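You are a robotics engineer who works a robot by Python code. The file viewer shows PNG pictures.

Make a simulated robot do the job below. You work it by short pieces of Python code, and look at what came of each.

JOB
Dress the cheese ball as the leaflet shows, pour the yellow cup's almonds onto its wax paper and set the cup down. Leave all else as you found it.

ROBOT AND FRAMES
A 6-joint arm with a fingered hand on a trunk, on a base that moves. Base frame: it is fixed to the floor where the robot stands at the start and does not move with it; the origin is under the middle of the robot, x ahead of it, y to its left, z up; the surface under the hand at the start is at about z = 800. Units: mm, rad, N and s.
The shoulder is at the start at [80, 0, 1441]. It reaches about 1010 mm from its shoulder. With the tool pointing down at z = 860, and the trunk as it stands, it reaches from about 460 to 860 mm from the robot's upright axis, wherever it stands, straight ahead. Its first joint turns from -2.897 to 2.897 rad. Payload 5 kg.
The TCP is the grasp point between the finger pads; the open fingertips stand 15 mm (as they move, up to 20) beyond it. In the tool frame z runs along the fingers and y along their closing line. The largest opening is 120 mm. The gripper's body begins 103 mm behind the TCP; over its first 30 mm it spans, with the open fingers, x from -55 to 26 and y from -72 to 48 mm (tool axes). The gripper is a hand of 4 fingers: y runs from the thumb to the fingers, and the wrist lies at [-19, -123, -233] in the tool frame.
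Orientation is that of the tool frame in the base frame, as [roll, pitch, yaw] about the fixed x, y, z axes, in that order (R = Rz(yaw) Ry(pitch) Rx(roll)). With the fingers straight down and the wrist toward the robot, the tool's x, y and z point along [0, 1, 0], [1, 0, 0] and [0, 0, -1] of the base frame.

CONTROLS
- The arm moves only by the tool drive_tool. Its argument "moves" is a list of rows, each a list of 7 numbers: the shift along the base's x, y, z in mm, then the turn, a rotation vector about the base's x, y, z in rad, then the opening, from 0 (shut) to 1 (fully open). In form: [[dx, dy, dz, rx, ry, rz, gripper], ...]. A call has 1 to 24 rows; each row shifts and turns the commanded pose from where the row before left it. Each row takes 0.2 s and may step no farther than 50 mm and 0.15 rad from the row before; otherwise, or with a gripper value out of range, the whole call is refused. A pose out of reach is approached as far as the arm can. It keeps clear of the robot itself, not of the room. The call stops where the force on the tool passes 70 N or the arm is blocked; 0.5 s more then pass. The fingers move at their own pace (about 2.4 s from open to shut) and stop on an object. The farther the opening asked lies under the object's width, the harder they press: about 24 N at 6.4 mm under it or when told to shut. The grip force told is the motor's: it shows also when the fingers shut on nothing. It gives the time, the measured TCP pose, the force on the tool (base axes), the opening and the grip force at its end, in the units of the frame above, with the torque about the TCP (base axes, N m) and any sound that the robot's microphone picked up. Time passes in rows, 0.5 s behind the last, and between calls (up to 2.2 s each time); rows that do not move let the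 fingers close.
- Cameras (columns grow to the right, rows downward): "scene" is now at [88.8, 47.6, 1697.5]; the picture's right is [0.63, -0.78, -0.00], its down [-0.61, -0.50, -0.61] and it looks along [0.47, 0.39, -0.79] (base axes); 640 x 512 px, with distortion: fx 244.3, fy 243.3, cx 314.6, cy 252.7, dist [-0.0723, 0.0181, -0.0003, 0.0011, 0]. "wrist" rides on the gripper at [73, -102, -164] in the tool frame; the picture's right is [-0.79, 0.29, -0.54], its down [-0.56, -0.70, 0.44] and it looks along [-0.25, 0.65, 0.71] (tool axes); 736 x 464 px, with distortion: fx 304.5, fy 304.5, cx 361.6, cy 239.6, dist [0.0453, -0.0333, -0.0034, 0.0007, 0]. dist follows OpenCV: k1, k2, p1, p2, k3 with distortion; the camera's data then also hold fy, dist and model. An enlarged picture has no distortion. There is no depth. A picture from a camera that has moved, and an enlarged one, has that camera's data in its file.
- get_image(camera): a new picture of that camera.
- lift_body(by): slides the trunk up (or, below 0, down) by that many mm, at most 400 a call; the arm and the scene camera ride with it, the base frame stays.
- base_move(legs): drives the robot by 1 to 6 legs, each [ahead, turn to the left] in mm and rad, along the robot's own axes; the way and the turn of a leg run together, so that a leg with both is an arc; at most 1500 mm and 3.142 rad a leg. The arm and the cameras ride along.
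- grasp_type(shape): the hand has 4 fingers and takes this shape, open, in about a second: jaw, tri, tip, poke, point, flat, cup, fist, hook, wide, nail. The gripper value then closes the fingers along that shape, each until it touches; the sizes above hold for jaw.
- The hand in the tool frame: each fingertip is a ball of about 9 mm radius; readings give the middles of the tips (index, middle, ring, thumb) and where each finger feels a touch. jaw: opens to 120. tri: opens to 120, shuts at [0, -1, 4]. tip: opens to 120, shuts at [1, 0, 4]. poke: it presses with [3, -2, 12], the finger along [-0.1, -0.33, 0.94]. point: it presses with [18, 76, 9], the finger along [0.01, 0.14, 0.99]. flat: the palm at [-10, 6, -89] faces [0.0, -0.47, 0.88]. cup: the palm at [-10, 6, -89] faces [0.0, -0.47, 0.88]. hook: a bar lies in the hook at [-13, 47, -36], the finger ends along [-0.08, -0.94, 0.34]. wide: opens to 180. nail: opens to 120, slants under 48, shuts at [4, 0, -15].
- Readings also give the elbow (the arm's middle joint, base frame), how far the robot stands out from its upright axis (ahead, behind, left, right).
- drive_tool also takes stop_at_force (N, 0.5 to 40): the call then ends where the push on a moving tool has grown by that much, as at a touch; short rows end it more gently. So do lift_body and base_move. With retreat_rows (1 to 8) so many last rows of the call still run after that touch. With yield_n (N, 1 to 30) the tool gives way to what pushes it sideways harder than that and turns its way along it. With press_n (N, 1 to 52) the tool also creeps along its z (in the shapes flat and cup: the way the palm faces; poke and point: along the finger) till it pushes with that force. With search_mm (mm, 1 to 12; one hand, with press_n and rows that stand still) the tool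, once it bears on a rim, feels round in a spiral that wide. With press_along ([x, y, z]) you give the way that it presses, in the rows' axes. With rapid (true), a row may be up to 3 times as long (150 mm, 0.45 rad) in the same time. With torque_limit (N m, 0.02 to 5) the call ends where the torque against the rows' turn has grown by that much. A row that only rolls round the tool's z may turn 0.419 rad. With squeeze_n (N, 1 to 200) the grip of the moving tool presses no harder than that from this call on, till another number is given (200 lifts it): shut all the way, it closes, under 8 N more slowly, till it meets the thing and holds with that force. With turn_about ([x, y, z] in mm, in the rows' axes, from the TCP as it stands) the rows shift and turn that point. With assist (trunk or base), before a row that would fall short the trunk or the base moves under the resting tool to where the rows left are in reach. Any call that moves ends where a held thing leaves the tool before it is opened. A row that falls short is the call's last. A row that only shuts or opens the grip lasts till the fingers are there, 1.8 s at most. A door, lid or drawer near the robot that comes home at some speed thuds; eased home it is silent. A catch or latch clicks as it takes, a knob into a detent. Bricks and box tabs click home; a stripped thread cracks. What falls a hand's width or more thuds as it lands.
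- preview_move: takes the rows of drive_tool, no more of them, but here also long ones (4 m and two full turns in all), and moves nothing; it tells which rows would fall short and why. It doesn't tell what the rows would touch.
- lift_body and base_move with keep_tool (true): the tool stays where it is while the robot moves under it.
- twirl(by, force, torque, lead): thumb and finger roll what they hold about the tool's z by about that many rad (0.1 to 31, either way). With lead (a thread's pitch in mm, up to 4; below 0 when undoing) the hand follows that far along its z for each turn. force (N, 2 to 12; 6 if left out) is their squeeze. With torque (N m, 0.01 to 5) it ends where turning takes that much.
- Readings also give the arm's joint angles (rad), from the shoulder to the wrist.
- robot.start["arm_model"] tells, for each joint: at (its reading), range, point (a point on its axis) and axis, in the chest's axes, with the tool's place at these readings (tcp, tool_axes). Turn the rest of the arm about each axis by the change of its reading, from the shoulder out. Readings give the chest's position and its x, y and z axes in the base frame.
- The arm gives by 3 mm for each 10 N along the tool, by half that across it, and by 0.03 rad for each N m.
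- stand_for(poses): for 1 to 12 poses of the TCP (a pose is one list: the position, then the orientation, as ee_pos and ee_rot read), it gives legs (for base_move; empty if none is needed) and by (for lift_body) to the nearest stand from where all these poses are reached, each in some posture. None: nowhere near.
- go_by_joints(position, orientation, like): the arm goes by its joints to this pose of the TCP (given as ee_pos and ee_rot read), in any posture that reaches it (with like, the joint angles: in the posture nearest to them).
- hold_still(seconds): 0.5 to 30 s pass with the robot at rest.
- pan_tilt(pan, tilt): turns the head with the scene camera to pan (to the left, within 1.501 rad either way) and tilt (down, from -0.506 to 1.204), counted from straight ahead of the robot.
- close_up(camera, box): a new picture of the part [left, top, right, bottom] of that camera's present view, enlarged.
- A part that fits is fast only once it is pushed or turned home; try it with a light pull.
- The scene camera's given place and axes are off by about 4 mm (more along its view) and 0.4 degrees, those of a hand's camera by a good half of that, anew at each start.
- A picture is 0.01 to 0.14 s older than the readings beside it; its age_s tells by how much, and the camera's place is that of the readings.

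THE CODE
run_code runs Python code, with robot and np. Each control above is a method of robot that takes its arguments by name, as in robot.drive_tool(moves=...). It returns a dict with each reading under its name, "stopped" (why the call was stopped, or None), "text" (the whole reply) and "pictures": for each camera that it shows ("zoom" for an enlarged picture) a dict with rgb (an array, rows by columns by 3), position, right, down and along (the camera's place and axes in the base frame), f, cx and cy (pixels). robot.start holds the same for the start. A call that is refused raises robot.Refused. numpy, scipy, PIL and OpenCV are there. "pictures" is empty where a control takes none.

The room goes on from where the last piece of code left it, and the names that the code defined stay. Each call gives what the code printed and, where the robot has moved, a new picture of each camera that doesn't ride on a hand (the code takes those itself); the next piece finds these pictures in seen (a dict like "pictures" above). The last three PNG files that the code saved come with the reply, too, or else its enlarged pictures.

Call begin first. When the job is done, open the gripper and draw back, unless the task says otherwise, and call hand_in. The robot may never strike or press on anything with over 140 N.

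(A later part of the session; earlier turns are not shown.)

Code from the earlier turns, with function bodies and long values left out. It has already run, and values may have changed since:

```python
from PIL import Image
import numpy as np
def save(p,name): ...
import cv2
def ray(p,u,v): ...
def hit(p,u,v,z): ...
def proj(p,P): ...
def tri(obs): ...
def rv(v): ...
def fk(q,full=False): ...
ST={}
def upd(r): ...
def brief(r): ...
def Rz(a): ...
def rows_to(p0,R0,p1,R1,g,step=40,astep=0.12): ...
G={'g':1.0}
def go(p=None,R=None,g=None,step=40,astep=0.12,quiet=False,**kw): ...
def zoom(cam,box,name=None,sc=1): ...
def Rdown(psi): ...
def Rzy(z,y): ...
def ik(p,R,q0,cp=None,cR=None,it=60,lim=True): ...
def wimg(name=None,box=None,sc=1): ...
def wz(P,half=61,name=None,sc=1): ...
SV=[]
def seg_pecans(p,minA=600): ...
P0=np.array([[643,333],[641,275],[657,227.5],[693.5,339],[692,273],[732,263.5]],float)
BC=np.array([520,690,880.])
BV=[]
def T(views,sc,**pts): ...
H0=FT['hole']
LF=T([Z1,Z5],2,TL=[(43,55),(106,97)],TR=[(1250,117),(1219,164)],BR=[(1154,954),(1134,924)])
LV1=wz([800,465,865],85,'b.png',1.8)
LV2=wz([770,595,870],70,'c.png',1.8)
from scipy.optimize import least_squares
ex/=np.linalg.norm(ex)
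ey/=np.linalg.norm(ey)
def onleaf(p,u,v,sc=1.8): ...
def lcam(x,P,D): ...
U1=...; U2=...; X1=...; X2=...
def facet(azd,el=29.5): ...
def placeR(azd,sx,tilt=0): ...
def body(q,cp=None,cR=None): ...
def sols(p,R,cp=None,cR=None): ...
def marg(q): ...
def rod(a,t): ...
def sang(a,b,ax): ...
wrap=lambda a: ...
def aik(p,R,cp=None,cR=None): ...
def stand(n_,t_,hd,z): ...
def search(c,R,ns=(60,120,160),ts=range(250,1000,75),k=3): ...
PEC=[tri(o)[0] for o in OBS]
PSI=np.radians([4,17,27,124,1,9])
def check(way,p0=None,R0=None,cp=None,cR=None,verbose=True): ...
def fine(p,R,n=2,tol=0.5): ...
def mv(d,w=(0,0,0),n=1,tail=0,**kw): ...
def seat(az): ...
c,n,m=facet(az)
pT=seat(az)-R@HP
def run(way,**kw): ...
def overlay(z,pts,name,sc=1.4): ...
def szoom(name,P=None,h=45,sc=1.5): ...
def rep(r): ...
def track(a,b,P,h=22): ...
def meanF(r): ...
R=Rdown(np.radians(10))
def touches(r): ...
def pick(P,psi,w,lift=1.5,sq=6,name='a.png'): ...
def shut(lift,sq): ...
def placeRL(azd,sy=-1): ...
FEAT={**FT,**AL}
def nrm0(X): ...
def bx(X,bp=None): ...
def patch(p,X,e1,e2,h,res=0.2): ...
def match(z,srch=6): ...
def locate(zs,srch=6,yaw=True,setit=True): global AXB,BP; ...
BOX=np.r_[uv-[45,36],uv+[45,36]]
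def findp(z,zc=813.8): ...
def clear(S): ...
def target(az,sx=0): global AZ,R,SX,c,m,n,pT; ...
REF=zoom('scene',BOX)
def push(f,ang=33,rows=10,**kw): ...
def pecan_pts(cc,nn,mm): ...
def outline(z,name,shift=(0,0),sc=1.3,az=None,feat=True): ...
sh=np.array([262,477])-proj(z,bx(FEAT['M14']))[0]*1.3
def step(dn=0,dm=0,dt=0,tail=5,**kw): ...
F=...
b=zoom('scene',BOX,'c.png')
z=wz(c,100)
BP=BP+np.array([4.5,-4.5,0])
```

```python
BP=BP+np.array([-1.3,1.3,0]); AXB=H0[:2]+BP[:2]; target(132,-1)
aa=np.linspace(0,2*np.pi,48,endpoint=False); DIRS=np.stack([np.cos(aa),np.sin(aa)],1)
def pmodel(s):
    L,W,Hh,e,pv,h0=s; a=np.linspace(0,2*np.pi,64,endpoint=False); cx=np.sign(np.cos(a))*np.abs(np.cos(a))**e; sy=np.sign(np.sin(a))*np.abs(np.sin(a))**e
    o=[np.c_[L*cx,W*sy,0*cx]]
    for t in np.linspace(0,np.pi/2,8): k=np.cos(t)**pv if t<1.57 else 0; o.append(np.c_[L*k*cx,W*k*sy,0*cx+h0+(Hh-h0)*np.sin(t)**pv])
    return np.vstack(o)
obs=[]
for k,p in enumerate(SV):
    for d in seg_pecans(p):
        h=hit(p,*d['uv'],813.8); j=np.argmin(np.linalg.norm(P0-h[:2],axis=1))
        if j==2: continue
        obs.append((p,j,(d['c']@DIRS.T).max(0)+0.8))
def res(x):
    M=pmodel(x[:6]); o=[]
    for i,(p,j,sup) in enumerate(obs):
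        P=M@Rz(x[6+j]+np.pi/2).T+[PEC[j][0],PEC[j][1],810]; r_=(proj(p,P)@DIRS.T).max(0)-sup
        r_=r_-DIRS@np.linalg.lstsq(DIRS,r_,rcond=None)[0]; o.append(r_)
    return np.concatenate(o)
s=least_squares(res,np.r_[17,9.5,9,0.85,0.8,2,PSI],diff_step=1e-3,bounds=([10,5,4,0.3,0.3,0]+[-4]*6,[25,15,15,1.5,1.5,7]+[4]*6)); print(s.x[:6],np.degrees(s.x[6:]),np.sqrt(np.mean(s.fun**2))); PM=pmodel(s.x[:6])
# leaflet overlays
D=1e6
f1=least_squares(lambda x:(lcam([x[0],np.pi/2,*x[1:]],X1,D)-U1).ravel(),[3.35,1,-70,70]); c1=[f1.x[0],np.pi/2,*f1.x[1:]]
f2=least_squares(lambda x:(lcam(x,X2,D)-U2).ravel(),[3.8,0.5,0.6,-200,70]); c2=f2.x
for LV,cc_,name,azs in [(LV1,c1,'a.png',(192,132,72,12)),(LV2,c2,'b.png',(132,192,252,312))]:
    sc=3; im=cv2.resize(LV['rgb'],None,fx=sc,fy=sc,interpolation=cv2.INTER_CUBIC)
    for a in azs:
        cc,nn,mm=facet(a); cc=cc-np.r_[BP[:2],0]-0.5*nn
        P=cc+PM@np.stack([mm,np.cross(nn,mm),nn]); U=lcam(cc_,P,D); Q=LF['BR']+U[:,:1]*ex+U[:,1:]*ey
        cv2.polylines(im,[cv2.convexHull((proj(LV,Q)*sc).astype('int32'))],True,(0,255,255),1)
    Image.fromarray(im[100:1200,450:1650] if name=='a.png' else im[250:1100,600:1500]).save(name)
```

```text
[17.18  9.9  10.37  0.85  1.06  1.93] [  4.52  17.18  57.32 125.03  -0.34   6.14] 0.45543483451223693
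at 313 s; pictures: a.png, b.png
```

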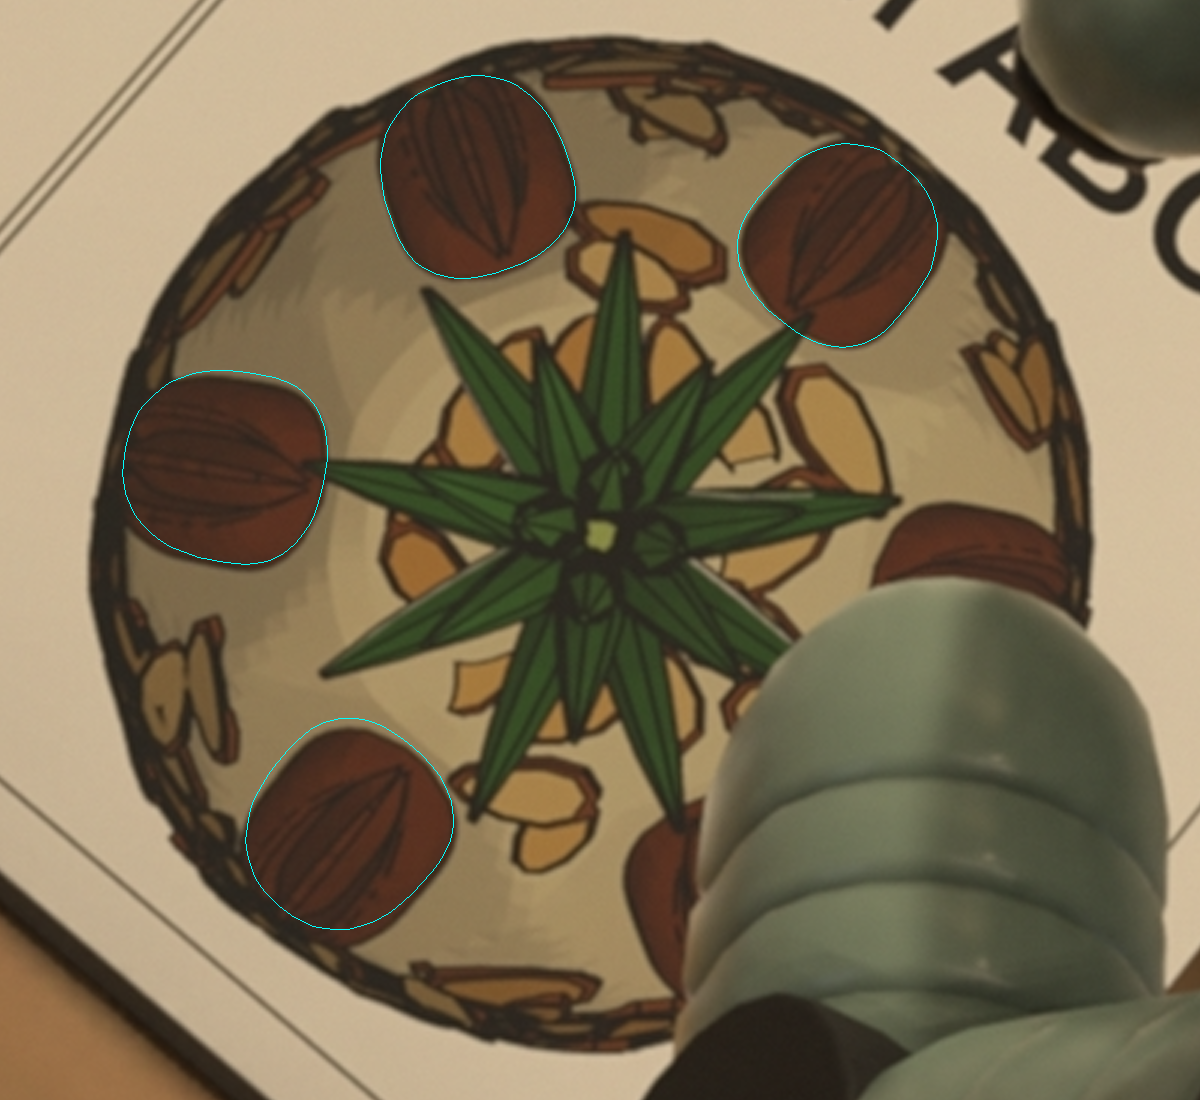

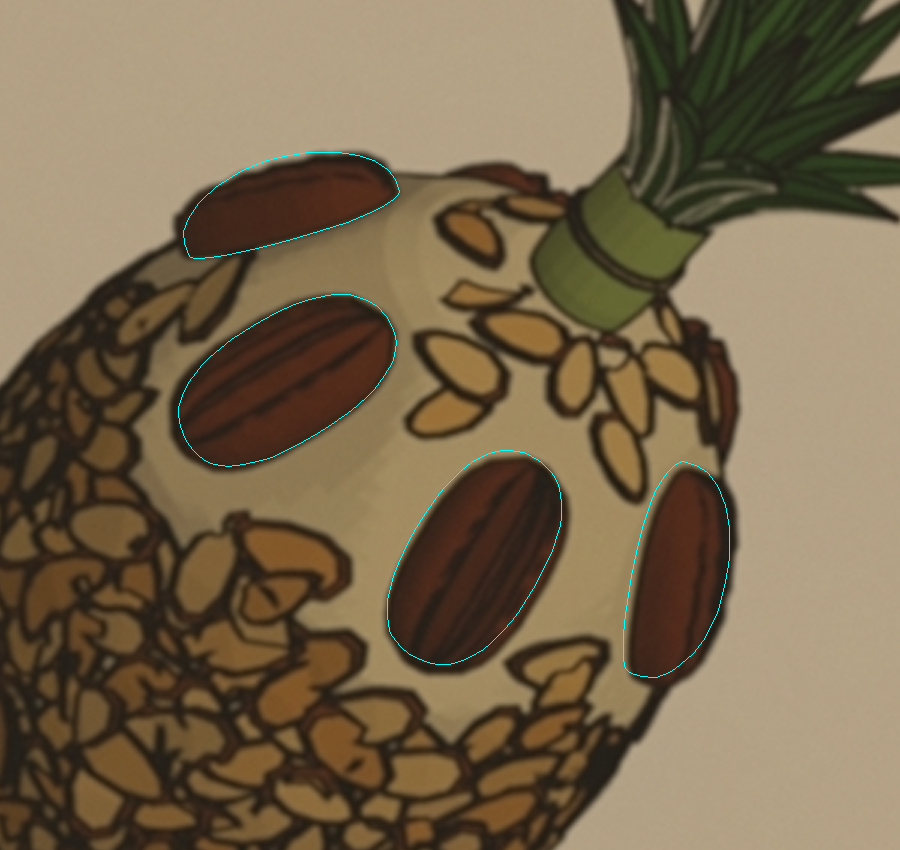

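```python
def pecan_pts(cc,nn,mm): return cc+PM@np.stack([mm,np.cross(nn,mm),nn])
HP=np.array([1.0,-1.0,-4.0]); target(132,-1)
r=go(pT+4*n,R,step=4,quiet=True,stop_at_force=2.5); rep(r)
r=robot.drive_tool(moves=[[0,0,0,0,0,0,0]]*14,press_n=2.5); rep(r); REF=zoom('scene',BOX)
b,tr=push(5.5,ang=25)
zw=wz(c,61); zs=szoom(None,c,h=20)
outline(zw,'a.png'); outline(zs,'b.png',sc=1.5)
```

```text
t 314.2 stop None tool-off [ 0.58  1.33 -6.11] Ftool [0.77 0.42 0.26] open 11.7 gf 7.2
    touch: [[0.6, 6.8, -8.7], -, -, [-0.9, -11.4, -7.2]]
t 317.1 stop None tool-off [0.93 1.12 1.41] Ftool [-0.79 -0.41 -2.46] open 11.9 gf 6.5
    mean force: [-0.67, 0.61, 0.26]
    touch: [[0.9, 7.4, -7.4], -, -, [0.0, -12.5, -7.6]]
f 5.5 off [0.77 1.34 1.89] N 5.5 T 1.9 side -0.8 open 12.0 6.9 ball px [1, -1, 0.93] ['touch: [[2.5, 7.0, -6.6], -, -, [-1.4, -11.8, -8.0]]'] ['touch: [[1.7, 7.2, -6.8], -, -, [-1.1, -12.1, -8.3]]'] None
at 320 s; pictures: scene, a.png, b.png
```

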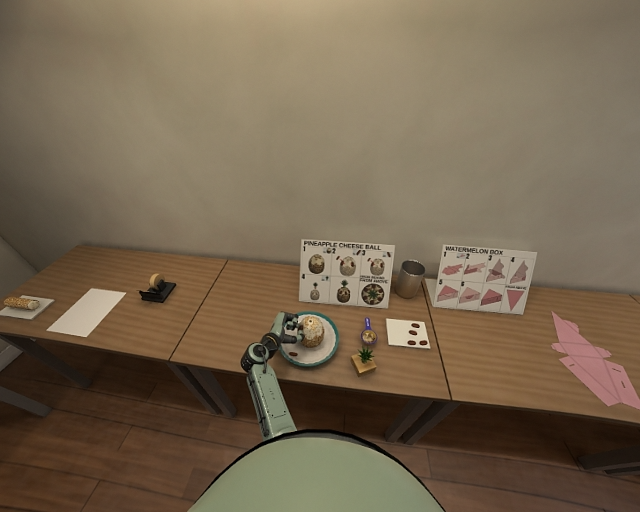

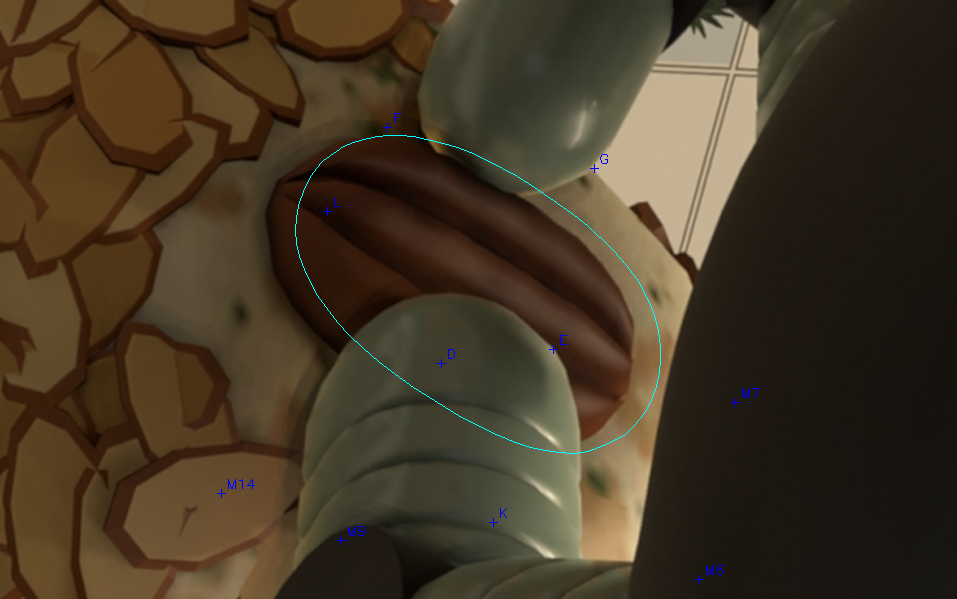

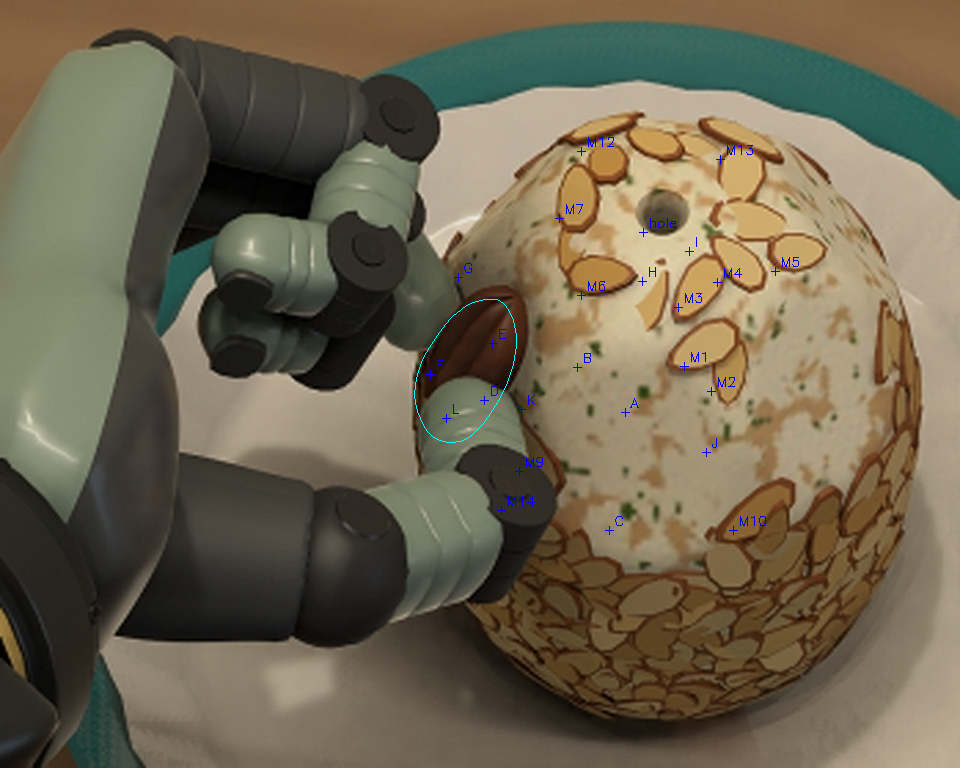

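```python
F=np.array([5.5,1.9,0])
for k in range(8):
    if F[0]<1.6: break
    F=step(0.45,0.3 if F[1]>0.6 else 0)
for k in range(6): F=step(0.1 if F[0]>1.5 else (-0.3 if F[0]<0.4 else 0),0.6,0,tail=8)
for k in range(4): F=step(0.1 if F[0]>1.5 else (-0.3 if F[0]<0.4 else 0),0,0.6,tail=8)
zw=wz(c,61); outline(zw,'a.png')
```

```text
step (0.45, 0.3, 0) at n -1.8 m -0.8 t 1.2  N 2.9 T 1.2 side 0.3 12.0 ['touch: [[0.9, 6.9, -6.7], -, -, [-0.8, -12.5, -8.0]]'] 
step (0.45, 0.3, 0) at n -2.5 m -1.4 t 0.6  N 1.8 T 0.3 side 0.2 11.4 ['touch: [[1.3, 6.7, -8.0], -, -, [0.9, -12.0, -7.5]]'] 
step (0.45, 0, 0) at n -2.5 m -1.4 t 0.6  N 1.7 T 0.4 side -0.2 11.4 ['touch: [[0.8, 6.9, -7.6], -, -, [-0.1, -12.4, -8.4]]'] 
step (0.45, 0, 0) at n -2.5 m -1.4 t 0.6  N 1.9 T 0.7 side -0.3 11.4 ['touch: [[1.1, 6.7, -7.6], -, -, [0.0, -12.3, -8.0]]'] 
step (0.45, 0.3, 0) at n -2.5 m -1.4 t 1.1  N 1.1 T 0.0 side -1.5 11.5 ['touch: [[1.2, 6.3, -7.6], -, -, [-0.1, -11.7, -8.5]]'] 
step (0, 0.6, 0) at n -2.4 m -1.3 t 1.2  N 1.0 T -0.2 side -1.5 11.5 ['touch: [[1.0, 5.3, -8.2], -, -, [-0.4, -11.7, -8.2]]'] 
step (0, 0.6, 0) at n -1.6 m -0.2 t -0.5  N 0.1 T -0.1 side -0.1 10.5 ['touch: [[0.1, 7.1, -6.5], -, -, [0.8, -12.1, -6.5]]'] 
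step (-0.3, 0.6, 0) at n -3.6 m 1.4 t 1.0  N 1.6 T -1.4 side -0.8 10.5 ['touch: [[0.4, 7.1, -7.4], -, -, [-0.8, -11.5, -7.2]]'] 
step (0.1, 0.6, 0) at n -3.1 m 2.0 t 1.5  N 0.6 T -2.2 side -0.5 10.5 ['touch: [[1.0, 7.2, -7.0], -, -, [0.0, -12.4, -7.5]]'] 
step (0, 0.6, 0) at n -3.1 m 2.0 t 1.5  N 0.3 T -2.6 side -0.4 10.9 ['touch: [[-0.8, 6.9, -7.2], -, -, [-0.3, -12.3, -7.8]]'] 
step (-0.3, 0.6, 0) at n -3.4 m 3.4 t 3.0  N 0.5 T -2.3 side -0.4 10.7 ['touch: [[0.3, 6.1, -7.1], -, -, [-1.5, -11.9, -8.4]]'] 
step (0, 0, 0.6) at n -2.8 m 3.7 t 4.0  N -0.1 T -0.1 side 0.2 10.7 ['touch: [[-0.3, 6.4, -7.2], -, -, [-1.4, -11.8, -8.1]]'] 
step (-0.3, 0, 0.6) at n -2.4 m 2.1 t 3.0  N 0.1 T -0.1 side -0.1 10.5 ['touch: [[-0.1, 6.9, -6.8], -, -, [-0.5, -11.9, -6.7]]'] 
step (-0.3, 0, 0.6) at n -2.8 m 2.0 t 2.9  N 1.9 T 1.3 side 0.9 10.6 ['touch: [[-0.3, 7.8, -7.4], -, -, [-1.5, -12.6, -6.9]]'] 
step (0.1, 0, 0.6) at n -2.8 m 1.9 t 3.0  N 1.4 T 3.1 side 0.6 10.6 ['touch: [[-0.3, 7.1, -7.4], -, -, [-1.4, -12.1, -7.5]]']
at 346 s; pictures: scene, a.png
```

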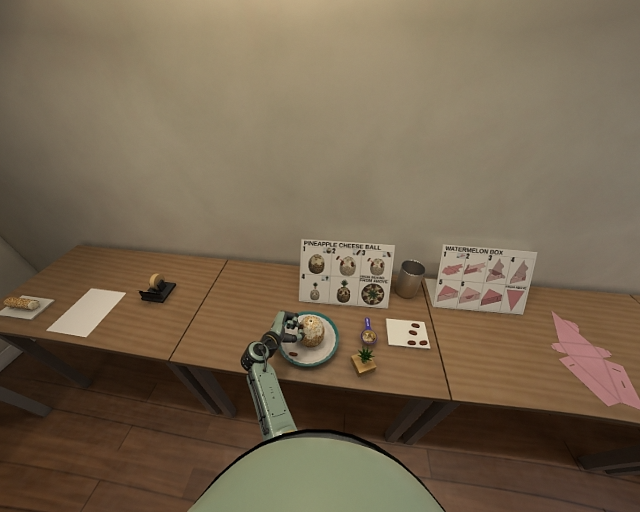

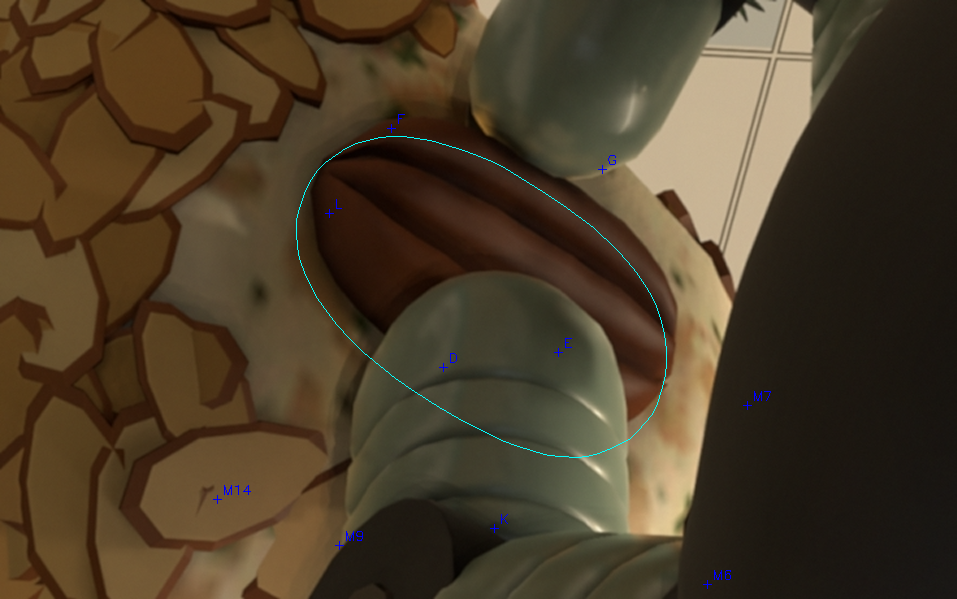

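```python
F=step(2.5,0,0); F=step(0,-0.6,-2.0)
r=robot.drive_tool(moves=[[0,0,0,0,0,0,0]]*10,press_n=2.5); rep(r); REF=zoom('scene',BOX)
b,tr=push(6.5,ang=28,rows=14)
zw=wz(c,61); outline(zw,'a.png')
def unload(Nt=2.3,it=14):
    r=upd(robot.hold_still(seconds=0.8)); F=meanF(r); F=np.array([F@n,F@m,F@np.cross(n,m)])
    for k in range(it):
        if F[0]<Nt+0.8 and F[0]>0.8 and abs(F[1])<0.9 and abs(F[2])<0.9: return F
        F=step(float(np.clip((F[0]-Nt)*0.22,-0.4,0.5).round(2)),float(np.clip(F[1]*0.22,-.4,.4).round(2)),float(np.clip(F[2]*0.22,-.4,.4).round(2)))
    return F
F=unload(); print(F)
```

```text
step (2.5, 0, 0) at n -1.7 m 1.6 t 4.5  N -0.1 T 0.0 side -0.1 10.5 ['touch: [[0.5, 6.8, -6.3], -, -, [-0.5, -11.9, -7.0]]'] 
step (0, -0.6, -2.0) at n 0.5 m 0.7 t 3.6  N 0.1 T 0.0 side -0.2 10.5 ['touch: [[0.0, 7.7, -7.6], -, -, [-1.2, -11.7, -7.5]]'] 
t 350.4 stop None tool-off [-0.07  2.06  4.39] Ftool [-0.07 -0.18 -1.5 ] open 10.6 gf 6.8
    mean force: [-0.88, 0.7, 0.44]
    touch: [[1.1, 7.4, -6.7], -, -, [-1.0, -11.6, -6.5]]
f 6.5 off [-1.    1.39  5.02] N 5.0 T 1.7 side 0.2 open 11.3 7.6 ball px [1, -1, 0.97] ['touch: [[0.1, 7.3, -6.9], -, -, [-1.1, -11.3, -7.4]]'] ['touch: [[0.4, 7.2, -7.3], -, -, [-0.5, -11.5, -7.8]]'] None
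step (0.5, 0.4, -0.04) at n -5.0 m 0.8 t 1.4  N 3.4 T 2.3 side 0.3 11.1 ['touch: [[0.4, 7.0, -7.7], -, -, [-0.2, -12.2, -7.2]]'] 
step (0.25, 0.4, 0.07) at n -5.1 m 0.8 t 1.3  N 2.6 T 1.4 side 1.0 11.1 ['touch: [[-0.6, 6.4, -6.8], -, -, [-1.0, -12.6, -6.6]]'] 
step (0.07, 0.3, 0.23) at n -5.0 m 1.0 t 1.1  N 1.8 T -0.6 side 0.8 11.0 ['touch: [[0.1, 7.0, -6.9], -, -, [-1.1, -12.4, -7.5]]'] 
[ 1.76 -0.57  0.83]
at 359 s; pictures: scene, a.png
```

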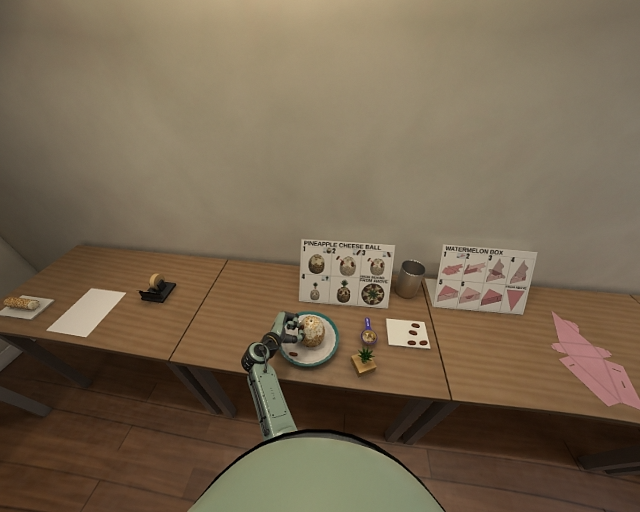

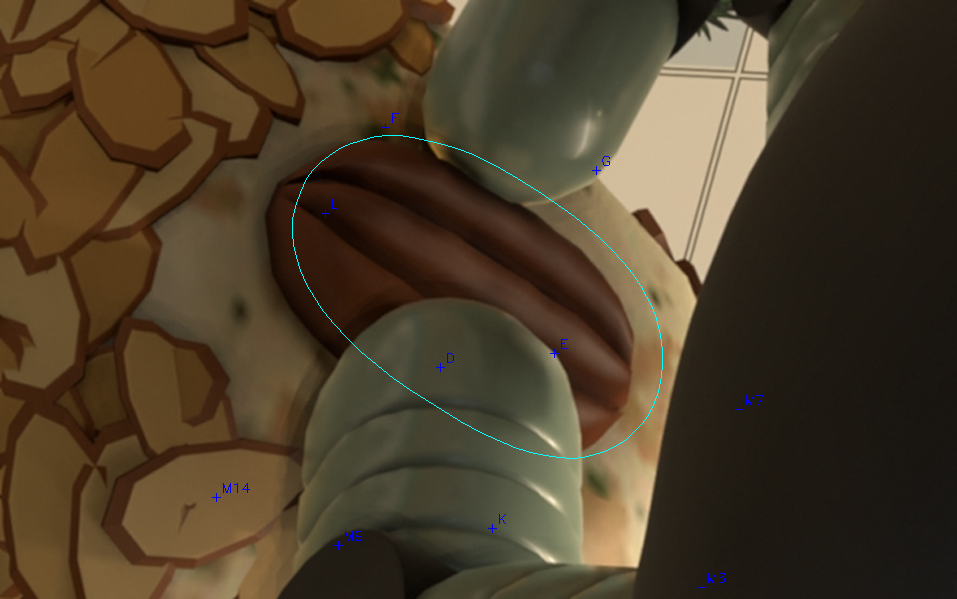

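```python
for sq in (3,1):
    r=upd(robot.drive_tool(moves=[[0,0,0,0,0,0,0]]*6,squeeze_n=sq)); F=meanF(r); print(sq,r['opening'],r['grip_force'],'N %.1f T %.1f side %.1f'%(F@n,F@m,F@np.cross(n,m)),touches(r))
zw=wz(c,61,'a.png',1.3)
G['g']=22/120; r=mv([0,0,0],tail=3); rep(r)
zw=wz(c,61,'b.png',1.3); b=zoom('scene',BOX,'c.png',1.3)
```

```text
3 11.1 3.3 N 1.6 T -1.0 side 0.6 ['touch: [[1.4, 7.1, -7.9], -, -, [-0.4, -12.5, -7.7]]']
1 12.1 0.7 N 1.6 T -0.9 side 0.7 ['touch: [[1.1, 7.0, -8.3], -, -, [0.9, -11.9, -8.8]]']
t 363.3 stop None tool-off [-0.83  1.59  4.71] Ftool [ 0.22  0.39 -1.19] open 21.7 gf 0.0
    mean force: [-0.54, 0.72, 0.33]
at 363 s; pictures: scene, a.png, b.png, c.png
```

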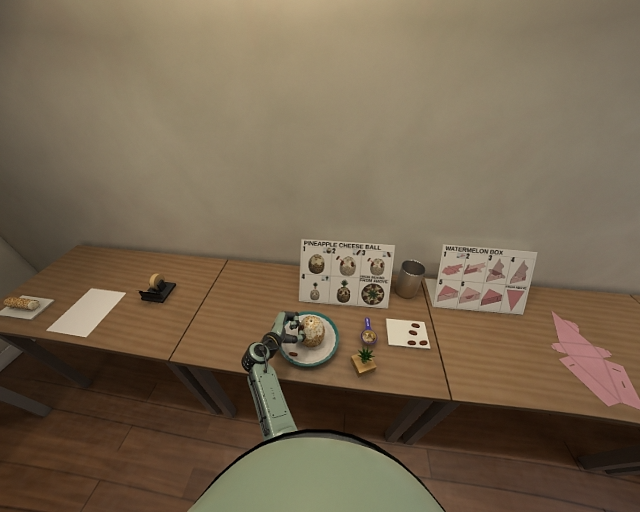

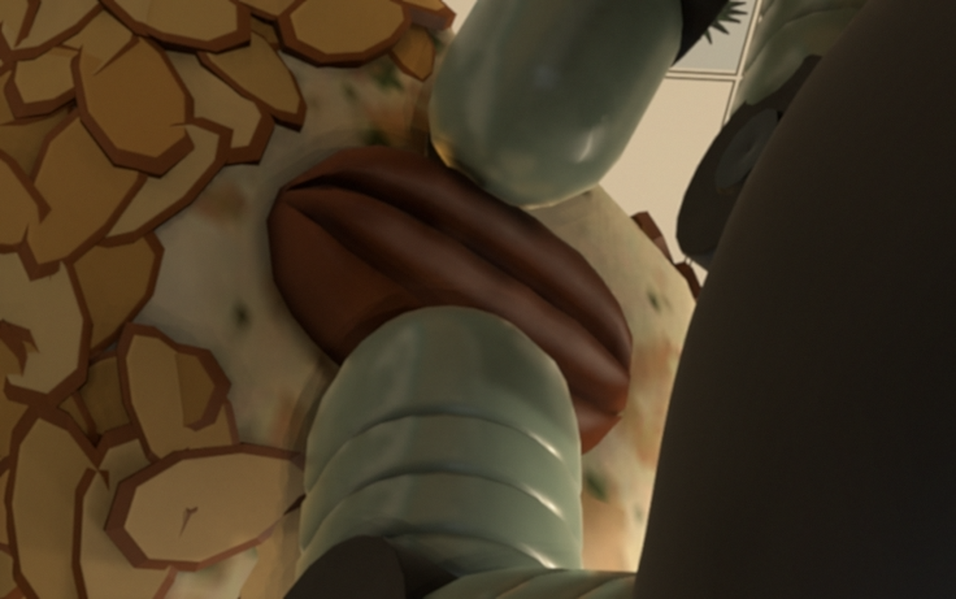

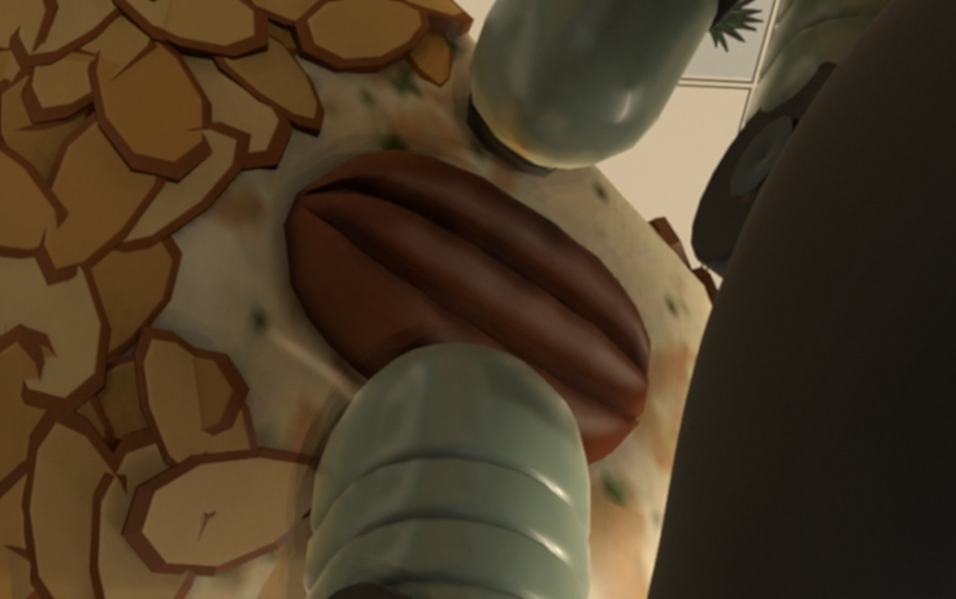

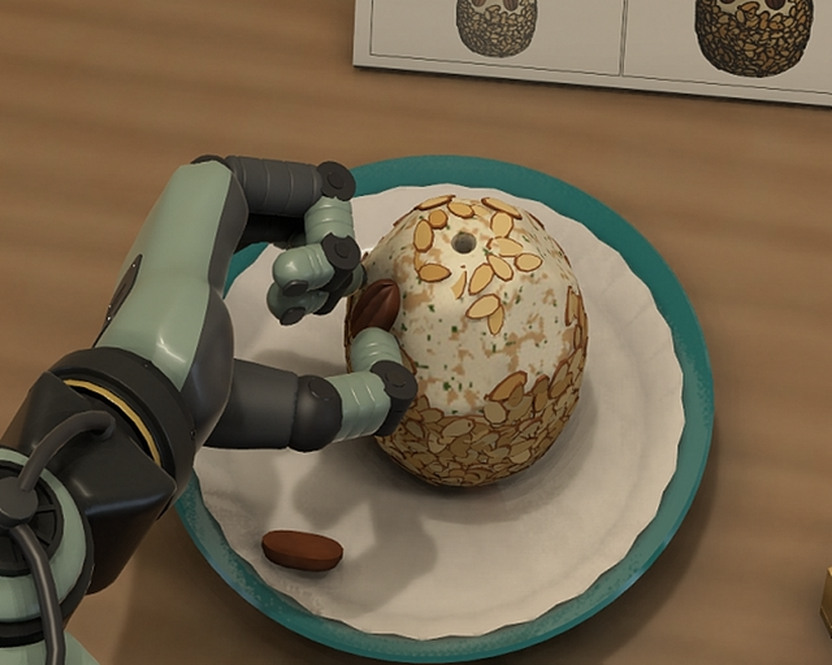

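```python
G['g']=28/120; r=mv([0,0,0],tail=1)
r=mv(n*12,n=4); r=mv(n*50+[0,0,10],n=3); brief(r)
# camera direction wanted: in the facet plane, from the front
def view_pose(P,vdir,dist,roll_ref,uv_off=(-0.35,0.0)):
    # tool pose that sees P along -vdir, left of the hand
    cr=np.array([-0.79,0.29,-0.54]);cd=np.array([-0.56,-0.70,0.44]);ca=np.array([-0.25,0.65,0.71]); l=ca+uv_off[0]*cr+uv_off[1]*cd; l/=np.linalg.norm(l)
    v=-np.array(vdir,float); v/=np.linalg.norm(v); l0=roll_ref@l; ax=np.cross(l0,v); Rr=rv(ax/np.linalg.norm(ax)*np.arccos(l0@v))@roll_ref
    return np.array(P)-v*dist-Rr@np.array([73,-102,-164.]),Rr
t_=np.cross(n,m); vd=-t_*np.cos(0.45)+m*np.sin(0.45); print(vd,t_)
pv,Rv=view_pose(c,vd,260,Rdown(0.6)); print(pv,Rv[:,2])
way=[([470,720,1010],Rdown(0.3)),(pv+[0,0,70],Rv),(pv,Rv)]
if check(way):
    run(way); E1=wz(c,61); locate([wz(BC+[0,0,20],110)]); target(132,-1); outline(E1,'a.png',sc=1.8,feat=False)
```

```text
t 366.4 stop None pos [470.0, 738.8, 940.4] rot [3.133, 1.053, 2.314] F [0.5, -0.6, 0.4] open 28.6 gf 0.0 q [-0.672, 0.103, 0.0, 1.62, -1.037, -1.14, -0.052]
    joints allow a turn about the tool's z of: [1.571, -2.443]
[-0.51 -0.77  0.38] [ 0.73  0.68 -0.  ]
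[521.72 603.91 914.58] [ 0.23  0.56 -0.79]
  seg [ 470.  720. 1010.] marg 0.44 jump 0.07 {'leaf': 261, 'ball': 74, 'crown': 240, 'tin': 523, 'table': 139} [-0.27  0.22  0.    1.99 -0.12 -1.57  0.17]
  seg [521.72 603.91 984.58] marg 0.44 jump 0.1 {'leaf': 262, 'ball': 87, 'crown': 93, 'tin': 410, 'table': 166} [ 0.4   0.1   0.    1.69  1.14 -1.19 -0.94]
  seg [521.72 603.91 914.58] marg 0.81 jump 0.02 {'leaf': 229, 'ball': 57, 'crown': 34, 'tin': 392, 'table': 96} [ 0.4   0.1   0.    1.49  1.23 -1.12 -1.15]
ball [ 11.3  -10.67] yaw deg 1.7 n 10 ['A', 'B', 'C', 'H', 'J', 'M2', 'M3', 'M4', 'M6', 'M10'] med res 0.11
at 372 s; pictures: scene, a.png
```

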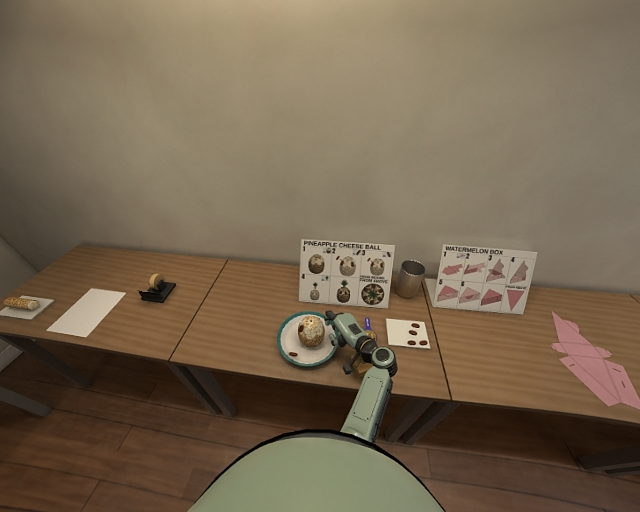

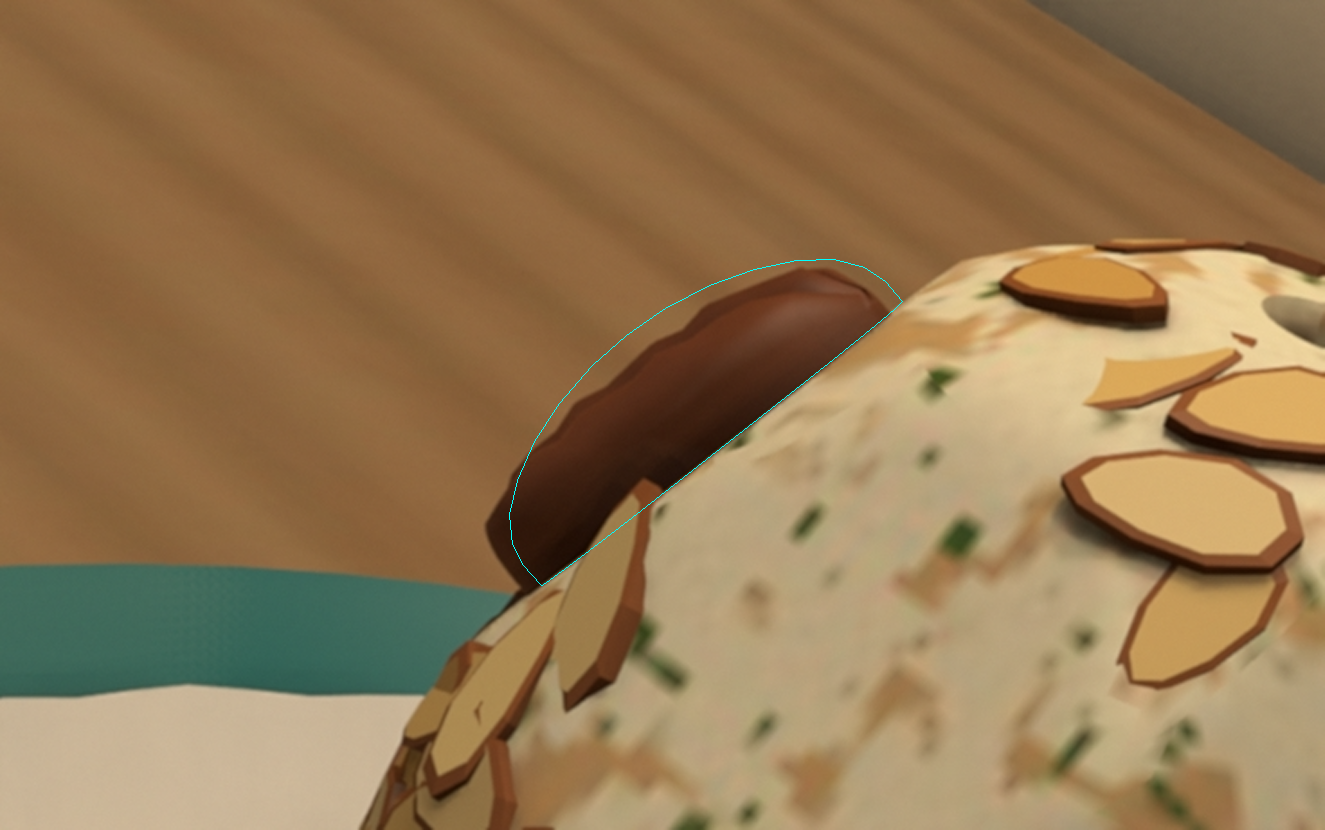

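```python
way=[(ST['p']+[0,-20,90],ST['R']),([620,330,980],Rdown(0.3)),([625,265,900],Rdown(0.3))]
if check(way):
    run(way); z=wz([650,260,814],130,'b.png',1.0); o=findp(z)
    pick(np.array([640.7,275.2]),np.radians(17),28)
    z=wz(ST['p']+ST['R']@[4,0,-6],61,'a.png',1.3)
```

```text
seg [ 523.6  583.7 1005.3] marg 0.75 jump 0.02 {'leaf': 227, 'ball': 56, 'crown': 33, 'tin': 390, 'table': 96} [ 0.44  0.12  0.    1.72  1.15 -1.26 -0.91]
  seg [620. 330. 980.] marg 0.57 jump 0.05 {'leaf': 213, 'ball': 118, 'crown': 72, 'tin': 234, 'table': 186} [ 0.58  0.48  0.    1.49  0.37 -1.43 -0.59]
  seg [625. 265. 900.] marg 0.57 jump 0.03 {'leaf': 197, 'ball': 313, 'crown': 146, 'tin': 210, 'table': 117} [ 0.69  0.53  0.    1.17  0.45 -1.23 -0.8 ]
(array([641.98, 274.44, 813.8 ]), 19.616132736206055) [21.4 35.3]
(array([692.26, 272.38, 813.8 ]), 0.7120863795280457) [22.7 34.9]
pre [ -1.02  -0.39 -13.2 ] None 28.9 []
down [641.6 271.2 806.7] [0.16 0.06 1.27] ['touch: [[8.2, 18.3, -6.4], -, -, -]'] [[4.3, 23.3, -15.6], [-10.5, -4.0, -55.8], [-32.6, -8.2, -65.5], [3.0, -24.0, -17.3]]
at 381 s; pictures: scene, b.png, a.png
```

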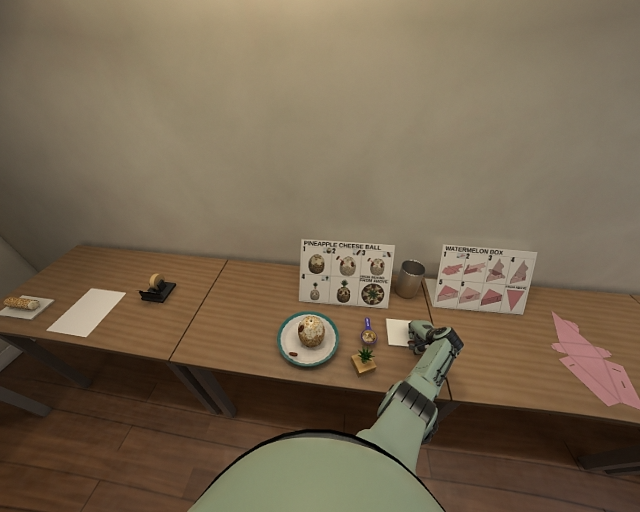

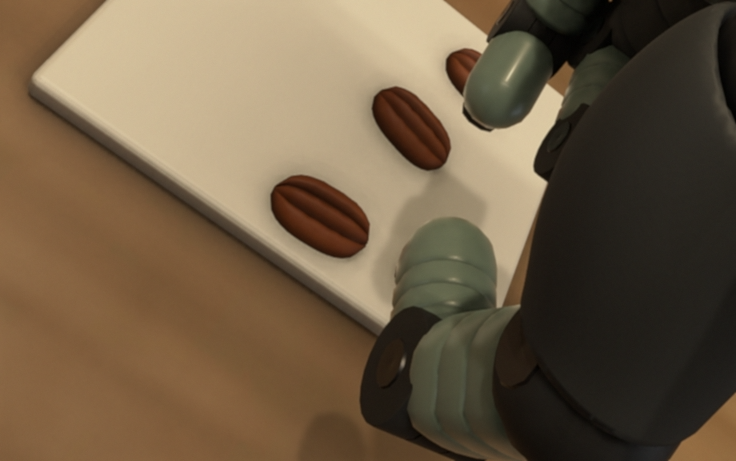

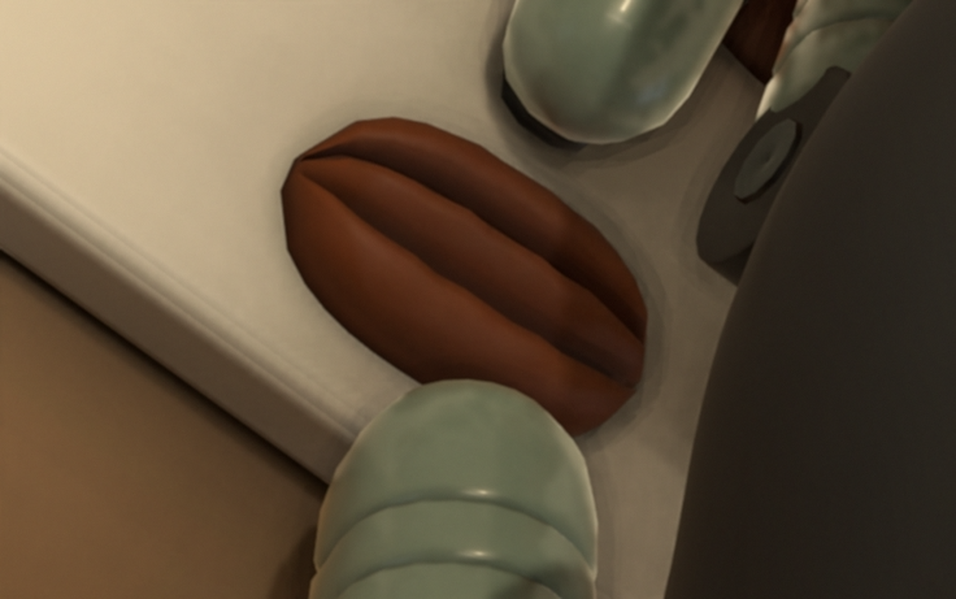

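```python
def camR(p): return np.stack([p['right'],p['down'],p['along']],1)
def fit_held(length=False,name=None,zb=-4.0):
    z=wz(ST['p']+ST['R']@[3,0,-7],61); w=z['full']
    MR=np.array([[-0.79,0.29,-0.54],[-0.56,-0.70,0.44],[-0.25,0.65,0.71]]).T
    Rt=ST['R']; pt=np.array(w['position'])-Rt@np.array([73,-102,-164.])
    im=z['rgb'].astype(float); msk=((im[...,1]/(im[...,0]+1)<0.62)&(im[...,0]>10)).astype('uint8'); msk=cv2.morphologyEx(msk,cv2.MORPH_CLOSE,np.ones((5,5),'uint8')); msk=cv2.morphologyEx(msk,cv2.MORPH_OPEN,np.ones((5,5),'uint8'))
    def model(x): return pt+(PM@Rz(x[2]+(np.pi/2 if length else 0)).T*[1,1,-1]+[x[0],x[1],zb])@Rt.T
    roi=np.zeros_like(msk); cv2.fillConvexPoly(roi,cv2.convexHull(proj(z,model([2.5,-1,0])).astype('int32')),1); roi=cv2.dilate(roi,np.ones((61,61),'uint8'))
    cs,_=cv2.findContours(msk*roi,cv2.RETR_EXTERNAL,cv2.CHAIN_APPROX_NONE); C=max(cs,key=cv2.contourArea)[:,0].astype(float)
    ang=np.radians(np.r_[150:281:10,-20:21:10] if not length else np.r_[170:261:10,-20:21:10]); Dd=np.c_[np.cos(ang),np.sin(ang)]; sup=(C@Dd.T).max(0)+0.8
    s=least_squares(lambda x:(proj(z,model(x))@Dd.T).max(0)-sup,[2.5,-1,0.01],loss='soft_l1',f_scale=2,diff_step=1e-3)
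    print('held',s.x[:2],'yaw',np.degrees(s.x[2]).round(1),'res px',np.abs(s.fun).mean().round(1))
    if name:
        o=z['rgb'].copy(); cv2.polylines(o,[cv2.convexHull(proj(z,model(s.x)).astype('int32'))],True,(0,255,255),1); Image.fromarray(o).save(name)
    return np.array([s.x[0],s.x[1],zb]),s.x[2]
shut(1.2,6); pk=ST['p'].copy()
r=mv([0,0,24],n=4); r=mv([0,0,20],n=2); r=mv([20,35,0],n=2); brief(r)
HP,HY=fit_held(name='a.png')
```

```text
raised [640.6 271.3 807.6] [0.0, 0.8, 2.9]
shut [640.9 271.3 807.8] [0.3  0.2  1.17] 11.1 5.9 ['touch: [[0.0, 5.9, -7.2], -, -, [-0.5, -12.0, -7.4]]'] [[4.9, 13.0, -13.9], [-11.1, -3.7, -67.9], [-33.1, -5.1, -76.0], [3.6, -19.7, -16.7]]
t 386.7 stop None pos [662.2, 310.4, 851.3] rot [-3.137, -0.002, 1.871] F [0.9, -0.2, -0.1] open 10.5 gf 5.8 q [0.595, 0.602, 0.0, 0.899, 0.445, -1.014, -0.798]
    touch: [[0.9, 7.1, -7.6], -, -, [-2.3, -12.3, -7.1]]
    joints allow a turn about the tool's z of: [1.745, -0.349]
held [ 5.99 -0.39] yaw -15.6 res px 13.8
at 387 s; pictures: scene, a.png
```

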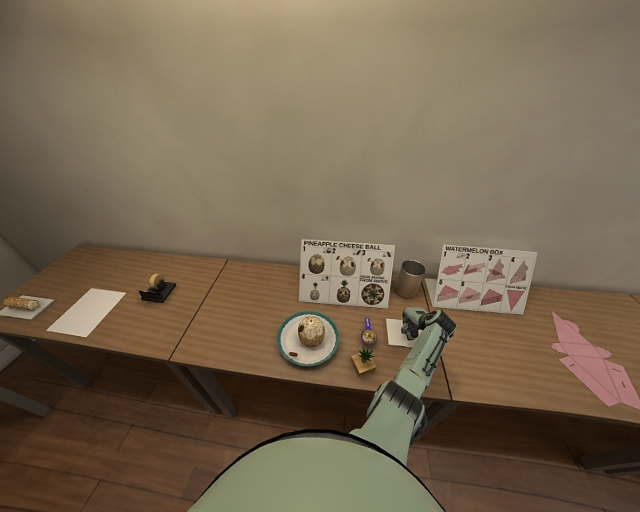

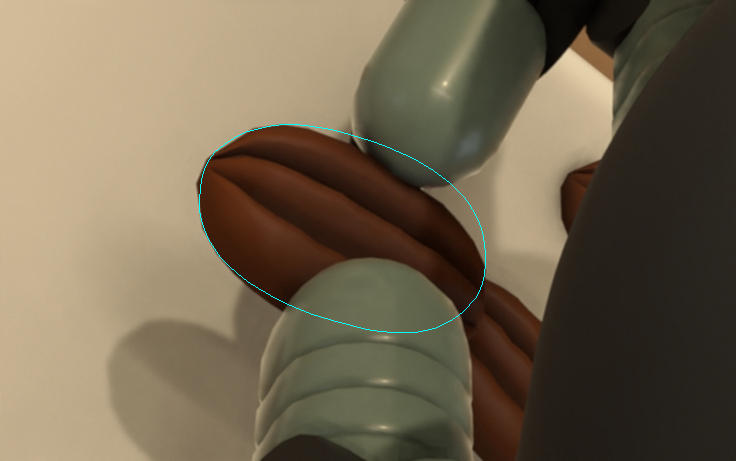

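```python
r=mv([0,40,0],n=2); HP,HY=fit_held(name='b.png')
def target(az,sx=0):
    global c,n,m,R,pT,AZ,SX
    AZ,SX=az,sx; a=az+np.degrees(BP[2]); c,n,m=facet(a); R=(placeRL(a) if sx==0 else placeR(a,sx))@Rz(-HY); pT=c-0.5*n-R@HP
target(252,1)
way=[(ST['p']+[0,0,130],ST['R']),([560,560,1030],placeR(252,1,40)),(pT+60*n+[0,0,20],R),(pT+30*n,R)]
if abs(HY)<0.15 and check(way):
    run(way,step=30,astep=0.1); brief(ST['r'])
    z=wz(c,100); locate([z]); target(252,1); outline(z,'a.png')
```

```text
held [ 6.12 -1.85] yaw -7.1 res px 1.6
  seg [664.4 346.7 981. ] marg 0.65 jump 0.03 {'leaf': 109, 'ball': 240, 'crown': 93, 'tin': 157, 'table': 68} [ 0.53  0.58  0.    1.33  0.35 -1.36 -0.57]
  seg [ 560.  560. 1030.] marg 0.53 jump 0.08 {'leaf': 171, 'ball': 141, 'crown': 116, 'tin': 196, 'table': 198} [ 0.14  0.22  0.    1.98  0.01 -1.48  0.54]
  seg [503.41 586.9  948.34] marg 0.53 jump 0.07 {'leaf': 255, 'ball': 85, 'crown': 22, 'tin': 365, 'table': 122} [ 0.35 -0.1   0.    1.81  0.78 -0.88  0.44]
  seg [510.76 611.96 913.57] marg 0.75 jump 0.01 {'leaf': 230, 'ball': 47, 'crown': 11, 'tin': 390, 'table': 87} [ 0.27 -0.09  0.    1.69  0.79 -0.76  0.41]
t 394.1 stop None pos [511.9, 612.4, 913.0] rot [-2.927, -1.043, 1.041] F [0.1, -0.6, -0.9] open 10.9 gf 6.1 q [0.272, -0.084, 0.0, 1.686, 0.796, -0.754, 0.401]
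    touch: [[-0.4, 5.6, -7.2], -, -, [-2.2, -12.4, -5.8]]
    joints allow a turn about the tool's z of: [2.967, -2.793]
ball [ 11.29 -10.64] yaw deg 0.7 n 12 ['hole', 'A', 'B', 'H', 'I', 'J', 'M1', 'M2', 'M3', 'M4', 'M5', 'M6'] med res 0.1
at 394 s; pictures: scene, b.png, a.png
```

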